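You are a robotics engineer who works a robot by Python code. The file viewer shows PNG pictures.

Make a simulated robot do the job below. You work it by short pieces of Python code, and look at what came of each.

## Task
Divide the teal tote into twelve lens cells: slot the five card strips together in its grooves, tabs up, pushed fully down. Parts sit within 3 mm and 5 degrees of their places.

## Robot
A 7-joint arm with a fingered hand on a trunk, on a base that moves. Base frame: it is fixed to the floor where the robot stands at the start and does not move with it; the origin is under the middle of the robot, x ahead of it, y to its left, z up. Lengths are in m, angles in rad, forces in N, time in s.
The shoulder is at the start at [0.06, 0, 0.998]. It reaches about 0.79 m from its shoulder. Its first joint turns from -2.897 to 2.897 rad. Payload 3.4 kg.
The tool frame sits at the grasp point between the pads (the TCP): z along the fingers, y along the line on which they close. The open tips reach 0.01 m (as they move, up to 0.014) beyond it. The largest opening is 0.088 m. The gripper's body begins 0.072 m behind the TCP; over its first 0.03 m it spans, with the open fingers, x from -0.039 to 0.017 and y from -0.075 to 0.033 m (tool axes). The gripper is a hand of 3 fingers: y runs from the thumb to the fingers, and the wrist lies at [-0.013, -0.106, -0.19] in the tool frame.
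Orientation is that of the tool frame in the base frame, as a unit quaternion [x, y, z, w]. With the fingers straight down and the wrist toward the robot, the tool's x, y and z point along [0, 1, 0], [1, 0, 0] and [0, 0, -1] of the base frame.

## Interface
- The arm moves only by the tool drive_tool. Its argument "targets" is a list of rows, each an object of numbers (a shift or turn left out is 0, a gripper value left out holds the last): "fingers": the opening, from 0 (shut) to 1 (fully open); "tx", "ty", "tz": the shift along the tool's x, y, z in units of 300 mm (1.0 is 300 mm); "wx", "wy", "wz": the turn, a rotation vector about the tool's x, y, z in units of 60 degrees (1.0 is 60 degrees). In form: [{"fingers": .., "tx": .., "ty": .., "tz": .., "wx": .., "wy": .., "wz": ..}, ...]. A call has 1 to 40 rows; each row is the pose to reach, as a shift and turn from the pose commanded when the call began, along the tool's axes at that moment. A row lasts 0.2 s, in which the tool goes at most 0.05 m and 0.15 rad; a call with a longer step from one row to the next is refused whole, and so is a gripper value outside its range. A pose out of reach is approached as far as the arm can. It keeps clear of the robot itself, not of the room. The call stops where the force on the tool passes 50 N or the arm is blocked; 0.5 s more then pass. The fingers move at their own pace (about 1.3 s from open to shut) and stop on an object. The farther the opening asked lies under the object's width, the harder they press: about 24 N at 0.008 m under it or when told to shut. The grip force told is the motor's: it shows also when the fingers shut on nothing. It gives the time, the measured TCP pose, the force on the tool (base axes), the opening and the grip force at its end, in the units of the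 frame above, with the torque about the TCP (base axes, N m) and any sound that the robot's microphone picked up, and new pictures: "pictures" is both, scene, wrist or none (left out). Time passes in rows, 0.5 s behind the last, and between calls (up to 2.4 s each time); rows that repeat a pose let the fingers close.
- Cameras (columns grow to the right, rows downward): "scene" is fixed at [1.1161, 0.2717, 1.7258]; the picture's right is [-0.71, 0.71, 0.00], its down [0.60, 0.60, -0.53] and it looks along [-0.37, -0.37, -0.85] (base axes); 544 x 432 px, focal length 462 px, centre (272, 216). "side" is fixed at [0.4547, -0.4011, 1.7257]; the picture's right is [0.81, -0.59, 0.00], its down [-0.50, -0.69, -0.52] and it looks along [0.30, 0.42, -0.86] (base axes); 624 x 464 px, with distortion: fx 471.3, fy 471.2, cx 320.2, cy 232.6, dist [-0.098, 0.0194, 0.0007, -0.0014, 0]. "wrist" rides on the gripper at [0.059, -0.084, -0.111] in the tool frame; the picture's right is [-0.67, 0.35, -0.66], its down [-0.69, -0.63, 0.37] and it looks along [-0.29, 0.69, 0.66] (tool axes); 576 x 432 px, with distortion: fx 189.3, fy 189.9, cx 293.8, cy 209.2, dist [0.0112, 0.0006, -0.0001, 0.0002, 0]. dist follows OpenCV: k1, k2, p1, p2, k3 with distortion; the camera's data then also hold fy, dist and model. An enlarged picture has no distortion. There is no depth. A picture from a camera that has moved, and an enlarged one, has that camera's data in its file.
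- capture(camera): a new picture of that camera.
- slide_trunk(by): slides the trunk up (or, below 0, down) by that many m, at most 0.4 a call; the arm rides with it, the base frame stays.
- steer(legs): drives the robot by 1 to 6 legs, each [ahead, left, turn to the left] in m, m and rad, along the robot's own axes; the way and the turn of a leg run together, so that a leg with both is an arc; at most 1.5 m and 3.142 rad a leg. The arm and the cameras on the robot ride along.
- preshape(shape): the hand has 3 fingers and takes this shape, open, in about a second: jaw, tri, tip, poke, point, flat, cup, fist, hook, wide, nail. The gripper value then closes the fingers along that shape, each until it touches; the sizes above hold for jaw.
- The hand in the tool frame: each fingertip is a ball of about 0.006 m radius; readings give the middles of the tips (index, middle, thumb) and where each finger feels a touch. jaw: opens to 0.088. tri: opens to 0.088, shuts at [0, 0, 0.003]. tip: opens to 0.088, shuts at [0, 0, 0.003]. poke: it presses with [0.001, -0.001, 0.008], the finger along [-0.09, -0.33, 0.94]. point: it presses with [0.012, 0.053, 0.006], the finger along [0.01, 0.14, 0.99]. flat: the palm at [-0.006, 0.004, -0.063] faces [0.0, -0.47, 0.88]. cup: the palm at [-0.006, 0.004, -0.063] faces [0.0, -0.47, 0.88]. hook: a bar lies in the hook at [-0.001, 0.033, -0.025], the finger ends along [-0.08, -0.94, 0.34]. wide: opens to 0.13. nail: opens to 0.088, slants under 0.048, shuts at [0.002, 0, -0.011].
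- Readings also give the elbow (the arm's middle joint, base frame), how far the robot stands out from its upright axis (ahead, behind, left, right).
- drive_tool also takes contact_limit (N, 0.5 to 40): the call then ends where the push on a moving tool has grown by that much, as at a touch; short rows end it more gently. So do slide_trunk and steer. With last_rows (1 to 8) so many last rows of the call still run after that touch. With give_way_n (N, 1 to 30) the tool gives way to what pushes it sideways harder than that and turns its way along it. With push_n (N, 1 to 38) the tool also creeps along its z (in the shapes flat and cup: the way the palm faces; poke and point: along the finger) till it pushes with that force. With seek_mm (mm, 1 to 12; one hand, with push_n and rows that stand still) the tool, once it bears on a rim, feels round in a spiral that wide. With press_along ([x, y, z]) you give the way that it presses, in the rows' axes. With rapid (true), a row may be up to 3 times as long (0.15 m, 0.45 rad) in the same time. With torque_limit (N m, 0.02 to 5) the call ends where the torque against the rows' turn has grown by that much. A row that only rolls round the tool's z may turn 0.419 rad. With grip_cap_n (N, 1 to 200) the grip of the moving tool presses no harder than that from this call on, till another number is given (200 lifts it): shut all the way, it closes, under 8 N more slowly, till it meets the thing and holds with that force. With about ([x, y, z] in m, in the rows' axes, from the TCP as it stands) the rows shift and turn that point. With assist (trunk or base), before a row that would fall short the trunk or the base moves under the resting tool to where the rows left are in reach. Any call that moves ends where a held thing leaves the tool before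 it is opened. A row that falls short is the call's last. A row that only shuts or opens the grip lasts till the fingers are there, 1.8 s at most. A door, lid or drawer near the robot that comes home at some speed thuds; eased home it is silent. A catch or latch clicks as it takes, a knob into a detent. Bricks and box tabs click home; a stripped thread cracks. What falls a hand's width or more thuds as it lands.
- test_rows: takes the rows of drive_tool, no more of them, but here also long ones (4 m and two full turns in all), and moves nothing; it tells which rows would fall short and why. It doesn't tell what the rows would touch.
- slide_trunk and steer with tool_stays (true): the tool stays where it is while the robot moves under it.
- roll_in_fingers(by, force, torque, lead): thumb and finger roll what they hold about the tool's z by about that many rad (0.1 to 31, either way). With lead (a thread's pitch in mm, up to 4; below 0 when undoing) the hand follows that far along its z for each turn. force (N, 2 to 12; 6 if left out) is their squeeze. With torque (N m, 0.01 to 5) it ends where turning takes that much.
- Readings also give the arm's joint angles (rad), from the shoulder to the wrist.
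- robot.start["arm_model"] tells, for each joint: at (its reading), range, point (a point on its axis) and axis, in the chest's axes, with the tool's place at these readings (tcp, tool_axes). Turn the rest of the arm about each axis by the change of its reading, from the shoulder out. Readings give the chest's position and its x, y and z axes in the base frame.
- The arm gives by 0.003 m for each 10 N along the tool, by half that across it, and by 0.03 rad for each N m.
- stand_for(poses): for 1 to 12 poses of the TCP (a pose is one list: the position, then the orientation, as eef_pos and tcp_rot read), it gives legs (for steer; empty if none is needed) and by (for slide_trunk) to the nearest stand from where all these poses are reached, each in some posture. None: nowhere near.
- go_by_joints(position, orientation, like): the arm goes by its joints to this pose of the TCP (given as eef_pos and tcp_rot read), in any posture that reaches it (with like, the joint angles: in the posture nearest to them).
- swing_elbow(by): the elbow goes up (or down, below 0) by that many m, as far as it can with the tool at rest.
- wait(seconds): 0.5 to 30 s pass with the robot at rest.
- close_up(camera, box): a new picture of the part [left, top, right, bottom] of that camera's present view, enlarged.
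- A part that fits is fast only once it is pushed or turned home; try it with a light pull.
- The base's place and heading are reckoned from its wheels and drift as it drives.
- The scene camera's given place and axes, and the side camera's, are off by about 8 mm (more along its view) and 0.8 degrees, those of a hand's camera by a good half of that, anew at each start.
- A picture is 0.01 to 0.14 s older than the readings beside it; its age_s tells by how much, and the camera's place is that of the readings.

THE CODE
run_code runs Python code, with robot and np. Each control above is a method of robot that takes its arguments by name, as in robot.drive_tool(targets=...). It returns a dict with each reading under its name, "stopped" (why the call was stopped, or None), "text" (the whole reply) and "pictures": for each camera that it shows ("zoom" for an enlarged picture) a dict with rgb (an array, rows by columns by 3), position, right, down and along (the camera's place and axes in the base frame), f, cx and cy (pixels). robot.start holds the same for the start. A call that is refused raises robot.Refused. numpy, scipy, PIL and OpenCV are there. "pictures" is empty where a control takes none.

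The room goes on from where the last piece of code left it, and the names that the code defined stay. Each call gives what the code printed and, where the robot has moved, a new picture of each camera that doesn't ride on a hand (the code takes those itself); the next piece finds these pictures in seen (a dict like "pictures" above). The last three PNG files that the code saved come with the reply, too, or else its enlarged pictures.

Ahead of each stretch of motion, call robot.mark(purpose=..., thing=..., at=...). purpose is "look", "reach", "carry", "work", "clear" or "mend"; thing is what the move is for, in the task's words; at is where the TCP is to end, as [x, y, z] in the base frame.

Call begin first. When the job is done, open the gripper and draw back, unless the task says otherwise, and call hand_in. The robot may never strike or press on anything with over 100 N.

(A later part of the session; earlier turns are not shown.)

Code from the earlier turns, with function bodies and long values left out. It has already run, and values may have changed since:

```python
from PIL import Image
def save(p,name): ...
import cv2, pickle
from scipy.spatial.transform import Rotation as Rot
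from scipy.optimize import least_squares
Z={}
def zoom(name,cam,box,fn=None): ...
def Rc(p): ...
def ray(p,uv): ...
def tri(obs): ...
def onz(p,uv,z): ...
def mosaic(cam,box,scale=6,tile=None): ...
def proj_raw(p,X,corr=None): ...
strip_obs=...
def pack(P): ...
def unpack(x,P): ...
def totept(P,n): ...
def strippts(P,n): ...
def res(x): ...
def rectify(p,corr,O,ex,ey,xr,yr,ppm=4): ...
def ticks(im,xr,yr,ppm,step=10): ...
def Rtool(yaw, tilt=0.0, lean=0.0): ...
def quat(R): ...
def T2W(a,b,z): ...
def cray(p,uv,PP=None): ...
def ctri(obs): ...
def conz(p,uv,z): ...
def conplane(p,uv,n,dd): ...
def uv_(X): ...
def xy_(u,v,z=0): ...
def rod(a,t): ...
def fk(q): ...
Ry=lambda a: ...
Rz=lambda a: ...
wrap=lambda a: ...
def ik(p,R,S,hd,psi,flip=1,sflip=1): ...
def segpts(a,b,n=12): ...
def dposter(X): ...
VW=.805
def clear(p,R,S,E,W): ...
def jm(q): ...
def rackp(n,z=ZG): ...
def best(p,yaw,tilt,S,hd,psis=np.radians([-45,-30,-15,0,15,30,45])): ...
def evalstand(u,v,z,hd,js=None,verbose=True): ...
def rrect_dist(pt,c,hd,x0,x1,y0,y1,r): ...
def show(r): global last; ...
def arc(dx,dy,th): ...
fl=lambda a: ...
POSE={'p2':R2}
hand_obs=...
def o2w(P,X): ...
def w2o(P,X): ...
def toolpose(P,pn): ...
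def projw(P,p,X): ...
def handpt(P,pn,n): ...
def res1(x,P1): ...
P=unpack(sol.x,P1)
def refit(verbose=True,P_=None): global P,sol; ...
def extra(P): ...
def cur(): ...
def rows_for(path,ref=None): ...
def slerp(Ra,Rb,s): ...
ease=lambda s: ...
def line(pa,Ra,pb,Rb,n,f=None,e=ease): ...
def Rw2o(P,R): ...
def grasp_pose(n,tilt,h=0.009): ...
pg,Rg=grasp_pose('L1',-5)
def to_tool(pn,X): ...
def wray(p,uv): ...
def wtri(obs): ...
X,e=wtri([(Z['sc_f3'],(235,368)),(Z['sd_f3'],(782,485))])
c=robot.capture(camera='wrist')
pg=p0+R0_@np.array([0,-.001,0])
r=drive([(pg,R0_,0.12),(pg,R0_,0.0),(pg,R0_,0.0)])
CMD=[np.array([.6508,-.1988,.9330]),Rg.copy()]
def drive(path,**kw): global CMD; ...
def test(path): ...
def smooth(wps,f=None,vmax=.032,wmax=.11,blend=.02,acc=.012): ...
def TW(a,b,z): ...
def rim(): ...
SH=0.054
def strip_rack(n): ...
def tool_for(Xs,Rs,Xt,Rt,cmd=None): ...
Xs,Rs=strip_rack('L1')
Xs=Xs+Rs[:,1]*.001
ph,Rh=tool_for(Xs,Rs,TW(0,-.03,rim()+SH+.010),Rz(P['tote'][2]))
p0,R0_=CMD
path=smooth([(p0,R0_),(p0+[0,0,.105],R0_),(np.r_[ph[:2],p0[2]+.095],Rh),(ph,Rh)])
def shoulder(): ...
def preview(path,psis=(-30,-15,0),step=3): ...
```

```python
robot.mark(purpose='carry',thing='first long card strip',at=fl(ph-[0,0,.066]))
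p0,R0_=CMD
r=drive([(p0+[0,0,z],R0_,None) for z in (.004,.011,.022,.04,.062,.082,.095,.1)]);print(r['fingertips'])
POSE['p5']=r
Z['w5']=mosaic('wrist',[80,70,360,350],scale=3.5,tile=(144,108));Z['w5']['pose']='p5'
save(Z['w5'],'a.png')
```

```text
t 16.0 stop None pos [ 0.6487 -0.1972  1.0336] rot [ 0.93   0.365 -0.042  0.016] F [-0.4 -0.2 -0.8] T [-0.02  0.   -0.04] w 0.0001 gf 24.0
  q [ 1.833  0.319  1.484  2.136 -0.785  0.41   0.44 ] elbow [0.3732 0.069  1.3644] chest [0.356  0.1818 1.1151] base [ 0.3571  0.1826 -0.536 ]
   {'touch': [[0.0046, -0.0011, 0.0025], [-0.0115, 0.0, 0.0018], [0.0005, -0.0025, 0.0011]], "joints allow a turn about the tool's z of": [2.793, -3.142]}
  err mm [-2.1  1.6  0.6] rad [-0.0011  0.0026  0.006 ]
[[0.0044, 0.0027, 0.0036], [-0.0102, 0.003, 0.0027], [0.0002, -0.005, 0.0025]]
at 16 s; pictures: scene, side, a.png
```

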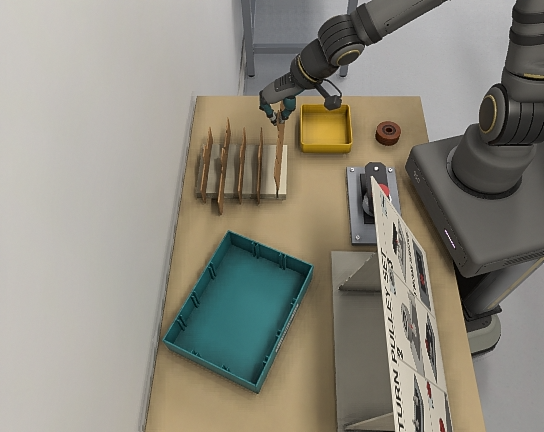

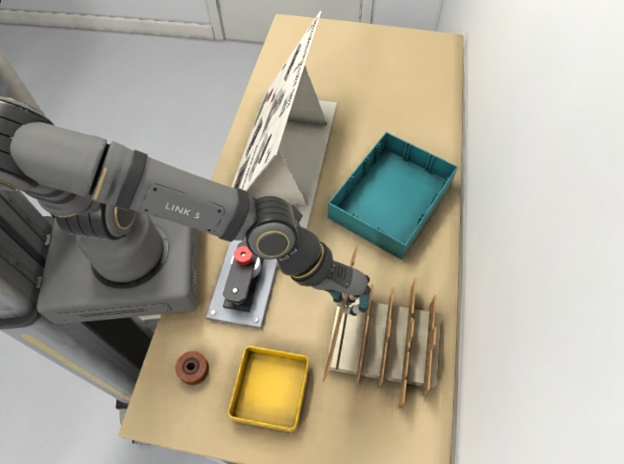

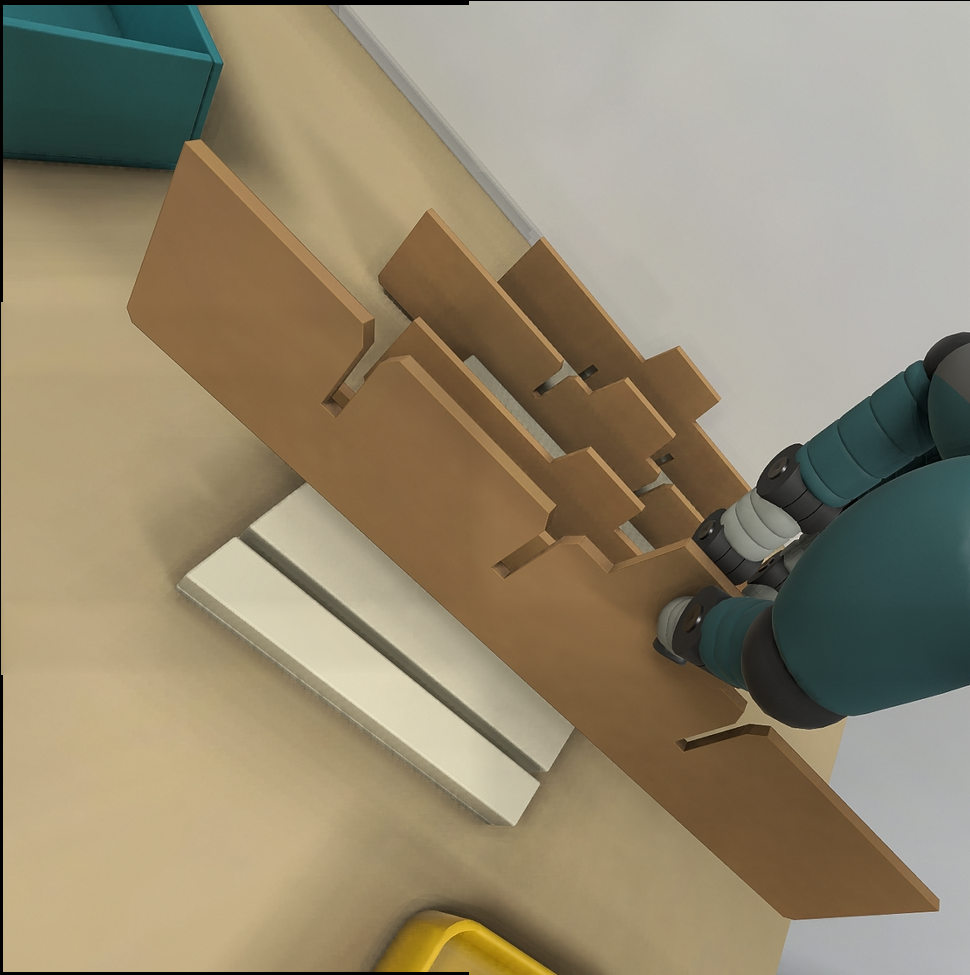

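```python
from scipy.ndimage import map_coordinates, gaussian_filter, gaussian_filter1d
TH=.003
def strip_poly(kind):
    L=.119 if kind=='L' else .089;c=-.0075 if kind=='L' else 0
    top=[(-L,0)]
    def notch(x): return [(x-.005,0),(x-.002,-.005),(x-.002,-.0275),(x+.002,-.0275),(x+.002,-.005),(x+.005,0)]
    tab=[(c-.019,0),(c-.016,.022),(c+.016,.022),(c+.019,0)]
    top+= notch(-.04)+tab+notch(.025)+notch(.075) if kind=='L' else tab
    top+=[(L,0),(L,-SH+.004),(L-.003,-SH)]
    if kind=='S':
        for x in (.03,-.03): top+=[(x+.005,-SH),(x+.002,-SH+.005),(x+.002,-.0265),(x-.002,-.0265),(x-.002,-SH+.005),(x-.005,-SH)]
    top+=[(-L+.003,-SH),(-L,-SH+.004)]
    return np.array(top)
def campos(p): return wray(p,(p['cx'],p['cy']))[0]
def strip_samples(kind,X,R,p,step=.003,minlen=.012):
    """silhouette samples: local point, local tangent, local outward normal"""
    poly=strip_poly(kind);c=R.T@(campos(p)-X);out=[];sg=np.sign(c[1])
    for a,b in zip(poly,np.roll(poly,-1,0)):
        L=np.linalg.norm(b-a)
        if L<minlen or (abs(a[0]-b[0])<1e-6 and abs(a[0])<.085): continue
        t=(b-a)/L;m=np.array([-t[1],t[0]])
        for s in np.arange(.002,L-.0019,step):
            q=a+s*t;front=m@(c[[0,2]]-q)>0
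            out.append(([q[0],(-sg if front else sg)*TH/2,q[1]],[t[0],0,t[1]],[m[0],0,m[1]],front,sg))
    return out
def chroma(p):
    if 'chr' not in p:
        im=gaussian_filter(p['rgb'].astype(float),(.8,.8,0));p['sm']=im;p['chr']=(im[...,0]-im[...,1])/(im[...,0]+im[...,1]+5)
    return p['chr']
def find_edges(p,Xw,Tw,Xin,rng,test,sign=1):
    """Xw world edge points, Tw tangents, Xin points inside the thing; returns measured points, normals, ok"""
    ch=chroma(p)*sign;u=projw(P,p,Xw);t=projw(P,p,Xw+Tw*1e-4)-u;t/=np.linalg.norm(t,axis=1)[:,None];n=np.c_[-t[:,1],t[:,0]]
    n*=np.sign(((u-projw(P,p,Xin))*n).sum(1))[:,None];H,W=ch.shape
    d=np.arange(-rng-6,rng+6.01,.5);meas=u.copy();ok=np.zeros(len(u),bool)
    for i in range(len(u)):
        g=u[i]+d[:,None,None]*n[i]+np.array([-2,-1,0,1,2.])[None,:,None]*t[i]
        if g[...,0].min()<6 or g[...,1].min()<6 or g[...,0].max()>W-7 or g[...,1].max()>H-7: continue
        co=[g[...,1],g[...,0]];c=map_coordinates(ch,co,order=1).mean(1)
        k=9;sc_=np.full(len(d),-9.)
        for j in range(12,len(d)-12):
            ci,co_=c[j-k:j-3].mean(),c[j+4:j+k+1].mean()
            if test(ci,co_): sc_[j]=min(ci-co_,.08)+.2*(c[j-2]-c[j+2])-.0004*abs(d[j])
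        j=sc_.argmax()
        if sc_[j]<-1: continue
        rgb=np.stack([map_coordinates(p['sm'][...,a],co,order=1).mean(1) for a in range(3)],1);gr=np.linalg.norm(np.gradient(rgb,axis=0),axis=1)
        lo=j-5;jj=lo+gr[lo:j+6].argmax()
        if jj in (lo,j+5): continue
        den=gr[jj-1]-2*gr[jj]+gr[jj+1];off=.5*(gr[jj-1]-gr[jj+1])/den if den<0 else 0
        meas[i]=u[i]+(d[jj]+.5*off)*n[i];ok[i]=True
    return meas,n,ok
stest=lambda ci,co:ci>.105 and co<.1 and ci-co>.04
def fit_strip(kind,X,R,pics,rngs=(25,10,5),prior=(.01,.1),verbose=True,fixed=None):
    X0,R0_=X.copy(),R.copy()
    for rng in rngs:
        obs=[]
        for p in pics:
            sm=strip_samples(kind,X,R,p);Q=np.array([s[0] for s in sm]);T=np.array([s[1] for s in sm]);M=np.array([s[2] for s in sm])
            Qin=np.array([np.array(s[0])*[1,-1,1] if s[3] else np.array(s[0])-.002*np.array(s[2]) for s in sm])
            meas,n,ok=find_edges(p,X+Q@R.T,T@R.T,X+Qin@R.T,rng,stest);obs.append((p,Q[ok],meas[ok],n[ok]))
        def f(x):
            Xn=X+x[:3];Rn=Rot.from_rotvec(x[3:]).as_matrix()@R
            return np.concatenate([((projw(P,p,Xn+Q@Rn.T)-m)*n).sum(1) for p,Q,m,n in obs if len(Q)]+[(Xn-X0)/prior[0],Rot.from_matrix(Rn@R0_.T).as_rotvec()/prior[1]])
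        s=least_squares(f,np.zeros(6),x_scale=.01,loss='cauchy',f_scale=max(1.,rng/5));X=X+s.x[:3];R=Rot.from_rotvec(s.x[3:]).as_matrix()@R
    if verbose:
        i=0;txt=''
        for p,Q,m,n in obs: e=s.fun[i:i+len(Q)];i+=len(Q);txt+=f" {p['cam']}: n={len(Q)} med={np.median(np.abs(e)) if len(e) else 0:.2f}"
        print(txt)
    return X,R,obs
def overlay(p,items,fn=None,obs=None,tote=False):
    im=p['rgb'].astype(np.uint8).copy()
    for kind,X,R in items:
        poly=strip_poly(kind)
        for y in (-TH/2,TH/2):
            u=projw(P,p,X+np.c_[poly[:,0],np.full(len(poly),y),poly[:,1]]@R.T);cv2.polylines(im,[(u*16).astype(np.int32)],True,(0,0,255),1,cv2.LINE_AA,4)
    if tote:
        for a,b in ((.12,.09),(.1225,.0925)):
            u=projw(P,p,np.array([TW(sa*a,sb*b,rim()) for sa,sb in ((-1,-1),(-1,1),(1,1),(1,-1))]));cv2.polylines(im,[(u*16).astype(np.int32)],True,(255,0,0),1,cv2.LINE_AA,4)
    for o in obs or []:
        if o[0] is p:
            for m in o[2]: cv2.circle(im,(int(round(m[0])),int(round(m[1]))),1,(255,255,0),-1)
    if fn: Image.fromarray(im).save(fn)
    return im
Z['sc5']=mosaic('scene',[250,85,310,205],scale=7);Z['sd5']=mosaic('side',[305,240,380,390],scale=6)
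X0,R0s=strip_rack('L1');X0=X0+[0,0,.1]+R0s[:,1]*.002
def rel(X,R,Xr,Rr): return np.r_[Rr.T@(X-Xr)*1000,np.degrees(Rot.from_matrix(Rr.T@R).as_rotvec())].round(2)
Xw,Rw,ow=fit_strip('L',X0,R0s,[Z['w5']]);print('wrist',rel(Xw,Rw,X0,R0s))
Xf,Rf,of=fit_strip('L',Xw,Rw,[Z['sc5'],Z['sd5']],rngs=(12,6,4));print('fixed',rel(Xf,Rf,X0,R0s))
overlay(Z['w5'],[('L',Xw,Rw)],'a.png',ow);overlay(Z['sc5'],[('L',Xf,Rf)],'b.png',of);_=overlay(Z['sd5'],[('L',Xf,Rf)],'c.png',of)
```

```text
wrist: n=151 med=0.06
wrist [ 1.55  1.55  1.32  7.24  3.87 -2.95]
 scene: n=126 med=0.21 side: n=131 med=0.38
fixed [ 1.19  1.66  3.21  7.11  3.4  -3.08]
at 16 s; pictures: a.png, b.png, c.png
```

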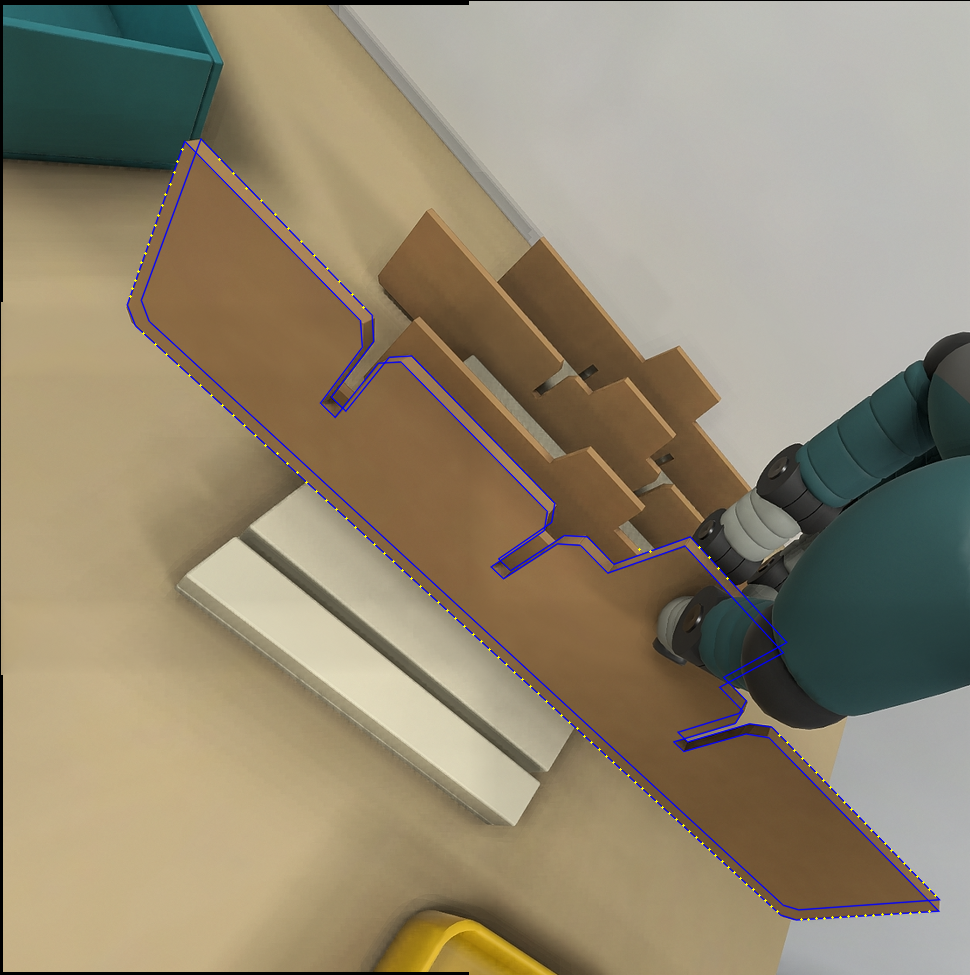

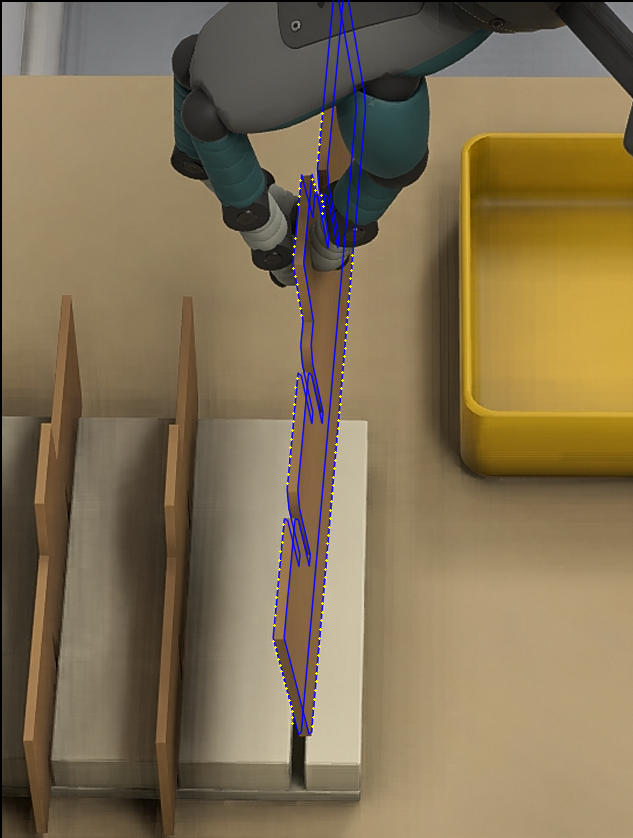

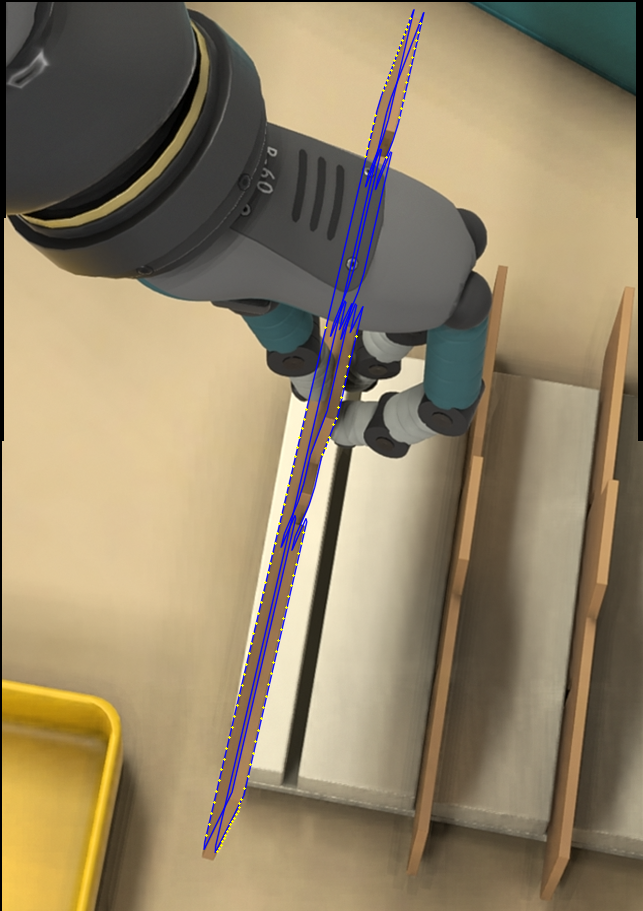

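```python
def inhand(X,R,pn):
    t,Rt_=toolpose(P,pn);return Rt_.T@(w2o(P,X)[0]-t),Rt_.T@Rw2o(P,R)
def wpic(pn,box=[80,70,360,350],scale=3.5,tile=(144,108)):
    p=mosaic('wrist',box,scale=scale,tile=tile);p['pose']=pn;return p
w=wpic('p5');Xw2,Rw2,_=fit_strip('L',Xw,Rw,[w],rngs=(8,4));print('again',rel(Xw2,Rw2,X0,R0s))
IH=inhand(Xw2,Rw2,'p5');print(IH)
def tool_from_ih(IH,Xt,Rt):
    R=Rw2o(P,Rt)@IH[1].T;return w2o(P,Xt)[0]-R@IH[0],R
def clear2(p,R,S,E,W):
    w=lambda X:o2w(P,X);fa=segpts(E,W,30)
    return np.array([dposter(w(fa)).min(),dposter(w(W))[0],dposter(w(p+R@np.array([.059,-.084,-.111])))[0],VW-uv_(w(W)[0])[1],VW-uv_(w(p+R@np.array([.059,-.084,-.111]))[0])[1]])
S,hd=shoulder();print(uv_(o2w(P,S)[0]))
Rt=Rz(P['tote'][2])
for roll in (0,3,7):
    for z in (rim()+SH+.008,rim()-.002):
        p,R=tool_from_ih(IH,TW(0,-.03,z),Rt@Rot.from_euler('x',roll,degrees=True).as_matrix())
        for psi in (-20,0,15):
            q,E,W=ik(p,R,S,hd,np.radians(psi));print(roll,round(z,3),psi,clear2(p,R,S,E,W).round(3),round(np.linalg.norm(W-S),3),q.round(2))
Z['sd_arm']=zoom('sd_arm','side',[0,90,330,330]);Image.fromarray(Z['sd_arm']['rgb']).resize((1248,916),Image.LANCZOS).save('a.png');print(Z['sd_arm']['f'])
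p,R=cur();q=np.array(last['joint angles']);pp,RR,pts,axs=fk(q);cp=np.array(last['chest position']);Rb=Rz(hd)
Wn=cp+Rb@pts[5];En=np.array(last['elbow'])
for X in (En,(En+Wn)/2,Wn):
    Xw_=o2w(P,X)[0];print(2*projw(P,Z['sd_arm'],Xw_),'px per cm',2*Z['sd_arm']['f']*.01/((Xw_-campos(Z['sd_arm']))@Z['sd_arm']['along']))
```

```text
wrist: n=151 med=0.06
again [ 1.55  1.55  1.32  7.24  3.87 -2.95]
(array([ 0.0097, -0.0002,  0.0112]), array([[ 0.9985,  0.0479, -0.0254],
       [ 0.0507, -0.9906,  0.1269],
       [-0.019 , -0.128 , -0.9916]]))
[0.4034 0.181  1.1153]
0 0.982 -20 [0.09  0.119 0.172 0.236 0.18 ] 0.487 [-0.04  0.77  0.51  1.37 -1.28  1.05  1.69]
0 0.982 0 [0.088 0.119 0.172 0.236 0.18 ] 0.487 [-0.38  0.71  0.    1.37 -0.93  0.87  1.58]
0 0.982 15 [0.083 0.119 0.172 0.236 0.18 ] 0.487 [-0.64  0.75 -0.39  1.37 -0.61  0.76  1.43]
0 0.918 -20 [0.053 0.115 0.196 0.236 0.18 ] 0.484 [-0.07  0.89  0.46  1.39 -1.38  0.98  1.83]
0 0.918 0 [0.048 0.115 0.196 0.236 0.18 ] 0.484 [-0.38  0.83  0.    1.39 -1.03  0.79  1.74]
0 0.918 15 [0.041 0.115 0.196 0.236 0.18 ] 0.484 [-0.61  0.87 -0.35  1.39 -0.71  0.67  1.59]
3 0.982 -20 [0.096 0.13  0.176 0.227 0.175] 0.492 [-0.03  0.78  0.5   1.33 -1.2   1.04  1.62]
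3 0.982 0 [0.094 0.13  0.176 0.227 0.175] 0.492 [-0.36  0.72 -0.    1.33 -0.84  0.87  1.49]
3 0.982 15 [0.09  0.13  0.176 0.227 0.175] 0.492 [-0.61  0.75 -0.38  1.33 -0.52  0.78  1.34]
3 0.918 -20 [0.059 0.122 0.198 0.227 0.175] 0.489 [-0.06  0.89  0.46  1.35 -1.3   0.96  1.76]
3 0.918 0 [0.055 0.122 0.198 0.227 0.175] 0.489 [-0.36  0.84  0.    1.35 -0.94  0.78  1.64]
3 0.918 15 [0.048 0.122 0.198 0.227 0.175] 0.489 [-0.59  0.87 -0.35  1.35 -0.61  0.68  1.48]
7 0.982 -20 [0.103 0.144 0.183 0.214 0.167] 0.5 [-0.02  0.79  0.5   1.28 -1.1   1.04  1.52]
7 0.982 0 [0.102 0.144 0.183 0.214 0.167] 0.5 [-0.34  0.74  0.    1.28 -0.73  0.89  1.38]
7 0.982 15 [0.097 0.144 0.183 0.214 0.167] 0.5 [-0.58  0.77 -0.38  1.28 -0.4   0.81  1.22]
7 0.918 -20 [0.066 0.134 0.202 0.214 0.167] 0.496 [-0.04  0.9   0.45  1.31 -1.19  0.95  1.65]
7 0.918 0 [0.063 0.134 0.202 0.214 0.167] 0.496 [-0.34  0.85  0.    1.31 -0.82  0.78  1.52]
7 0.918 15 [0.056 0.134 0.202 0.214 0.167] 0.496 [-0.56  0.88 -0.34  1.31 -0.47  0.7   1.34]
847.5
[[ 30.5671 198.7727]] px per cm 34.554832471274324
[[581.4083 382.0585]] px per cm 31.167461887568948
[[1033.9323  532.6304]] px per cm 28.38492067841126
at 16 s; pictures: a.png
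```

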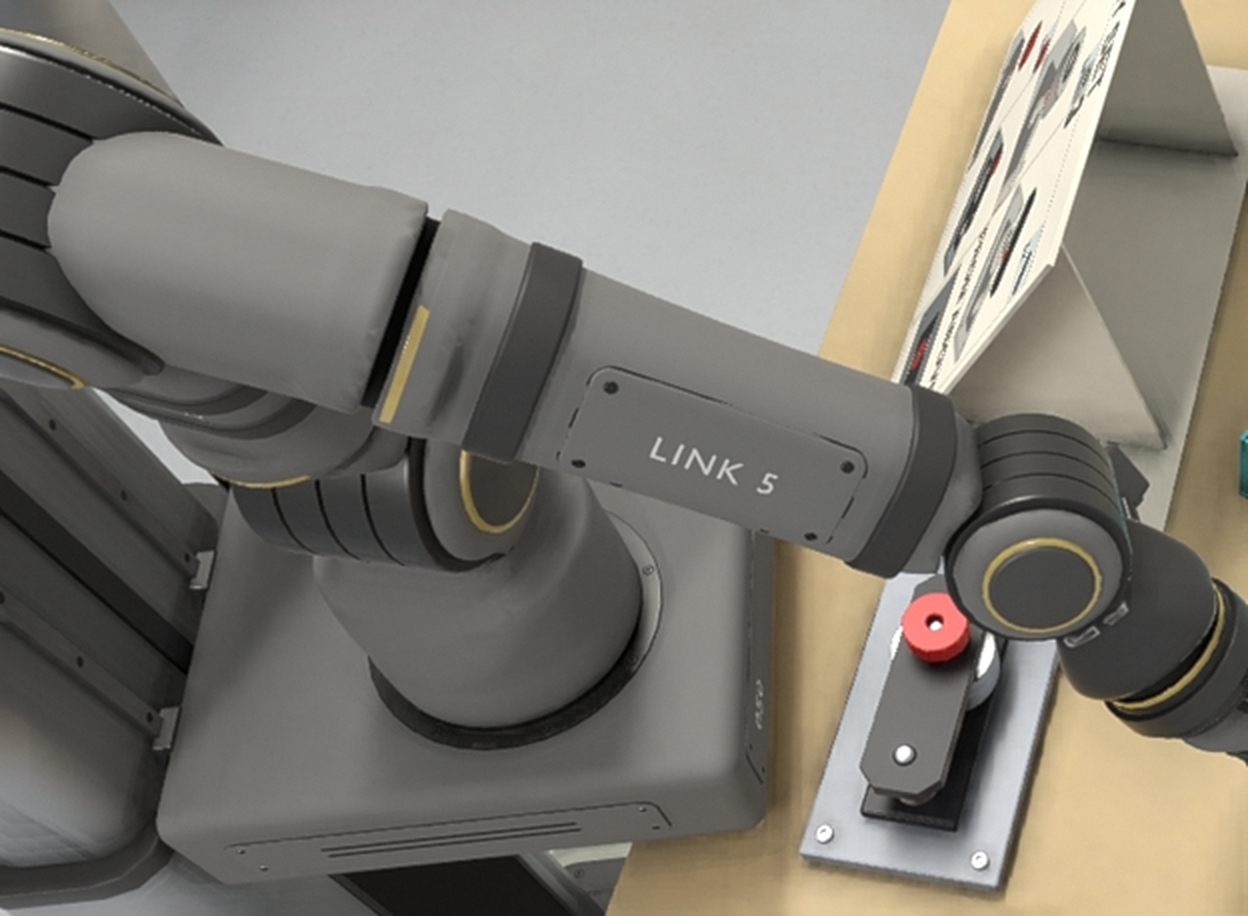

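```python
ph,Rh=tool_from_ih(IH,TW(0,-.03,rim()+SH+.010),Rz(P['tote'][2]))
p0,R0_=CMD
path=smooth([(p0,R0_),(np.r_[ph[:2],p0[2]-.003],Rh),(ph,Rh)],blend=.03);path.append(path[-1])
for p,R,_ in path: print(uv_(o2w(P,p)[0]).round(3),end=' ')
t=robot.test_rows(targets=rows_for(path,ref=CMD));print(t['text'])
assert 'every row is in reach' in t['text']
r=drive(path);print(r['fingertips'])
POSE['p6']=r
Z['w6']=wpic('p6',box=[20,20,380,400],scale=3,tile=(192,144));save(Z['w6'],'a.png')
Z['sc6']=mosaic('scene',[158,205,320,398]);Z['sd6']=mosaic('side',[322,110,470,264]);save(Z['sc6'],'b.png');save(Z['sd6'],'c.png')
```

```text
[0.34  0.603 1.033] [0.358 0.608 1.033] [0.388 0.616 1.033] [0.418 0.625 1.032] [0.448 0.634 1.032] [0.479 0.642 1.032] [0.509 0.651 1.031] [0.54  0.66  1.031] [0.57  0.668 1.031] [0.6   0.677 1.031] [0.63  0.686 1.03 ] [0.648 0.691 1.017] [0.651 0.692 1.002] [0.651 0.692 0.995] [0.651 0.692 0.995] every row is in reach
fingertips at the last pose, as now bent (base frame): [[0.948, -0.043, 0.991], [0.933, -0.049, 0.993], [0.94, -0.036, 0.992]]
t 19.6 stop None pos [ 0.9425 -0.0417  0.995 ] rot [ 0.979  0.192 -0.001  0.065] F [ 0.2 -1.  -0.6] T [-0.01  0.03  0.01] w 0.0001 gf 23.4
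  q [ 0.145  0.866  0.803  1.37  -1.48   1.176  1.712] elbow [0.5906 0.0375 1.2667] chest [0.3572 0.184  1.1147] base [ 0.3571  0.1826 -0.536 ]
   {'touch': [[0.0052, 0.0004, 0.0032], [-0.0115, 0.0002, 0.0012], [-0.0003, -0.0032, 0.0015]], "joints allow a turn about the tool's z of": [0.698, -2.269]}
  err mm [0.4143 0.6236 0.1469] rad [-0.0004  0.0013  0.0046]
[[0.0056, 0.0027, 0.0026], [-0.0102, 0.003, 0.0027], [-0.0001, -0.0073, 0.0017]]
at 20 s; pictures: scene, side, a.png, b.png, c.png
```

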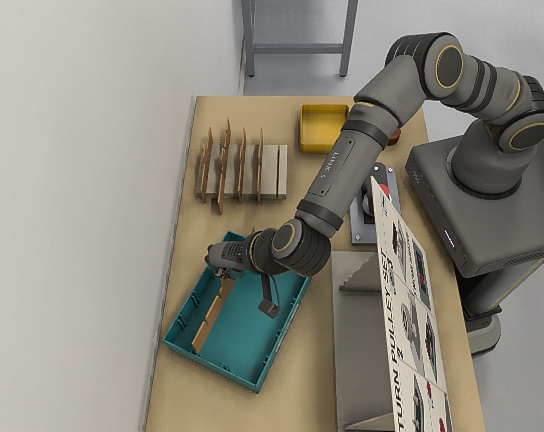

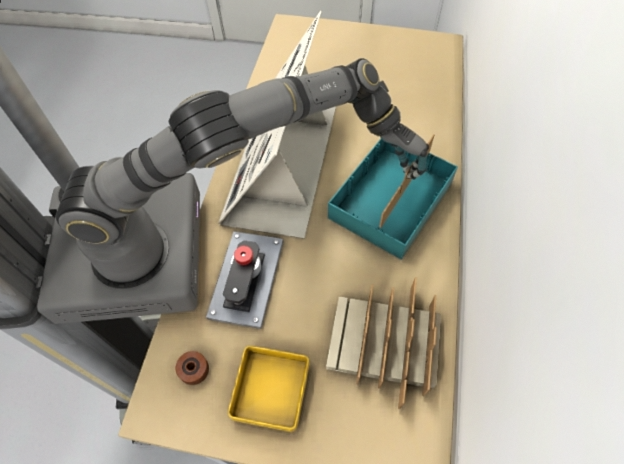

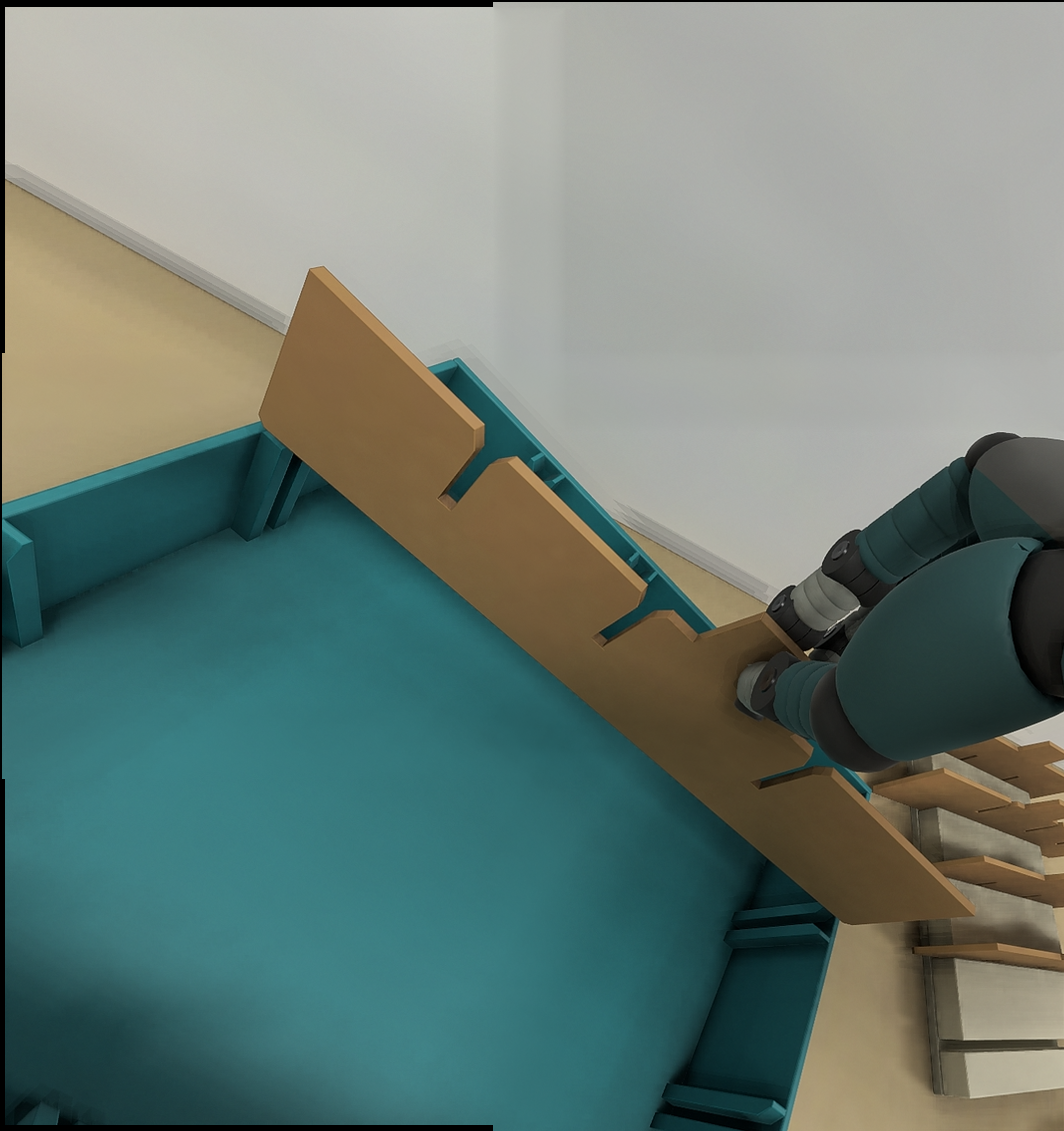

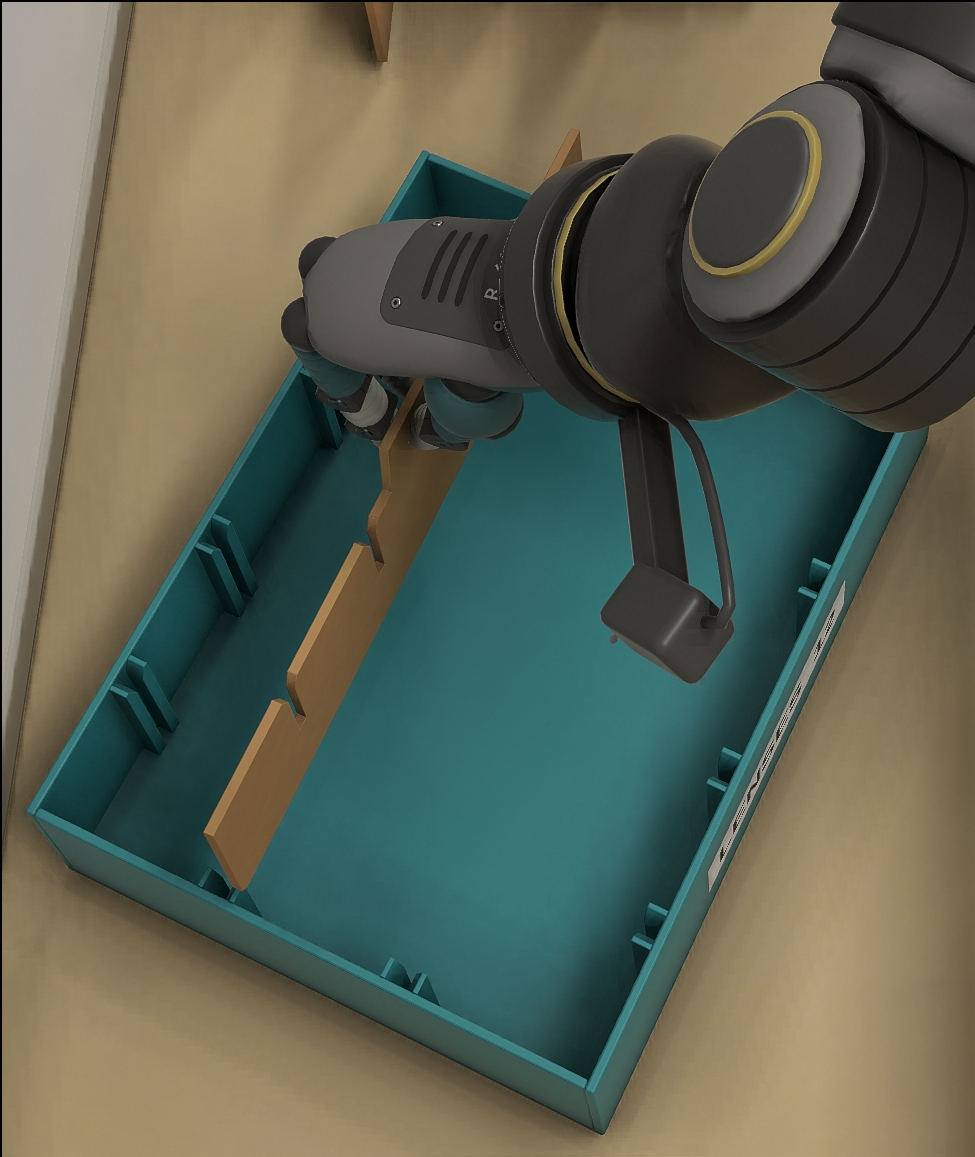

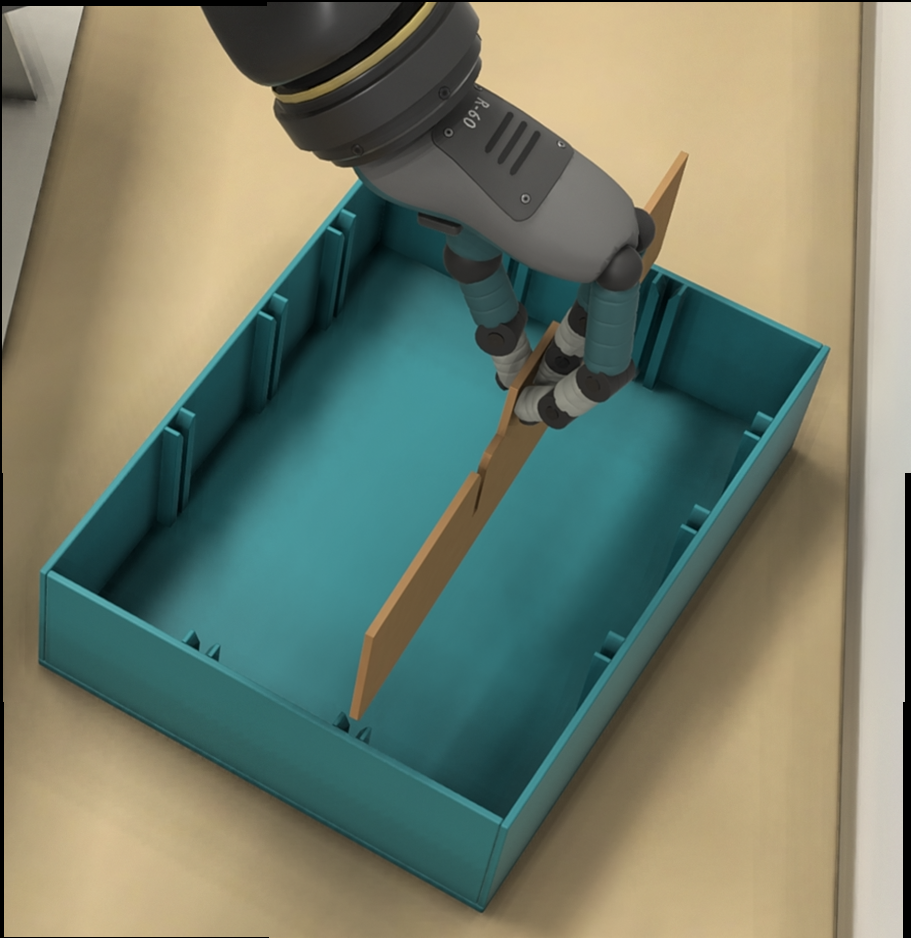

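```python
def from_ih(IH,pn):
    t,Rt_=toolpose(P,pn);return o2w(P,t+Rt_@IH[0])[0],Rot.from_rotvec(P['drift'][3:]).as_matrix()@Rt_@IH[1]
def report(kind,X,R,Xt,Rt,tag=''):
    L=.119 if kind=='L' else .089
    ends=[Rt.T@(X+R@np.array([s*L,0,-SH])-(Xt+Rt@np.array([s*L,0,-SH])))*1000 for s in (-1,1)]
    print(tag,rel(X,R,Xt,Rt),'bottom ends',ends[0].round(1),ends[1].round(1))
Xt,Rt=TW(0,-.03,rim()+SH),Rz(P['tote'][2])
Xp,Rp=from_ih(IH,'p6');report('L',Xp,Rp,Xt,Rt,'pred')
Xw,Rw,ow=fit_strip('L',Xp,Rp,[Z['w6']]);report('L',Xw,Rw,Xt,Rt,'wrist')
Xf,Rf,of=fit_strip('L',Xw,Rw,[Z['sc6'],Z['sd6']],rngs=(12,6,4));report('L',Xf,Rf,Xt,Rt,'fixed')
overlay(Z['w6'],[('L',Xw,Rw)],'a.png',ow,True);overlay(Z['sc6'],[('L',Xf,Rf)],'b.png',of,True);_=overlay(Z['sd6'],[('L',Xf,Rf)],'c.png',of,True)
```

```text
pred [ 0.58  0.5  10.13  0.    0.08  0.26] bottom ends [ 0.5 -0.  10.3] [ 0.5  1.1 10. ]
 wrist: n=102 med=0.11
wrist [-0.99  2.48  9.84  0.15 -0.88  2.53] bottom ends [-0.  -2.6  8. ] [-0.3  7.9 11.7]
 scene: n=100 med=0.06 side: n=93 med=0.45
fixed [-1.2   3.94 11.    0.21 -1.05  2.38] bottom ends [-0.1 -0.8  8.8] [-0.3  9.1 13.2]
at 20 s; pictures: a.png, b.png, c.png
```

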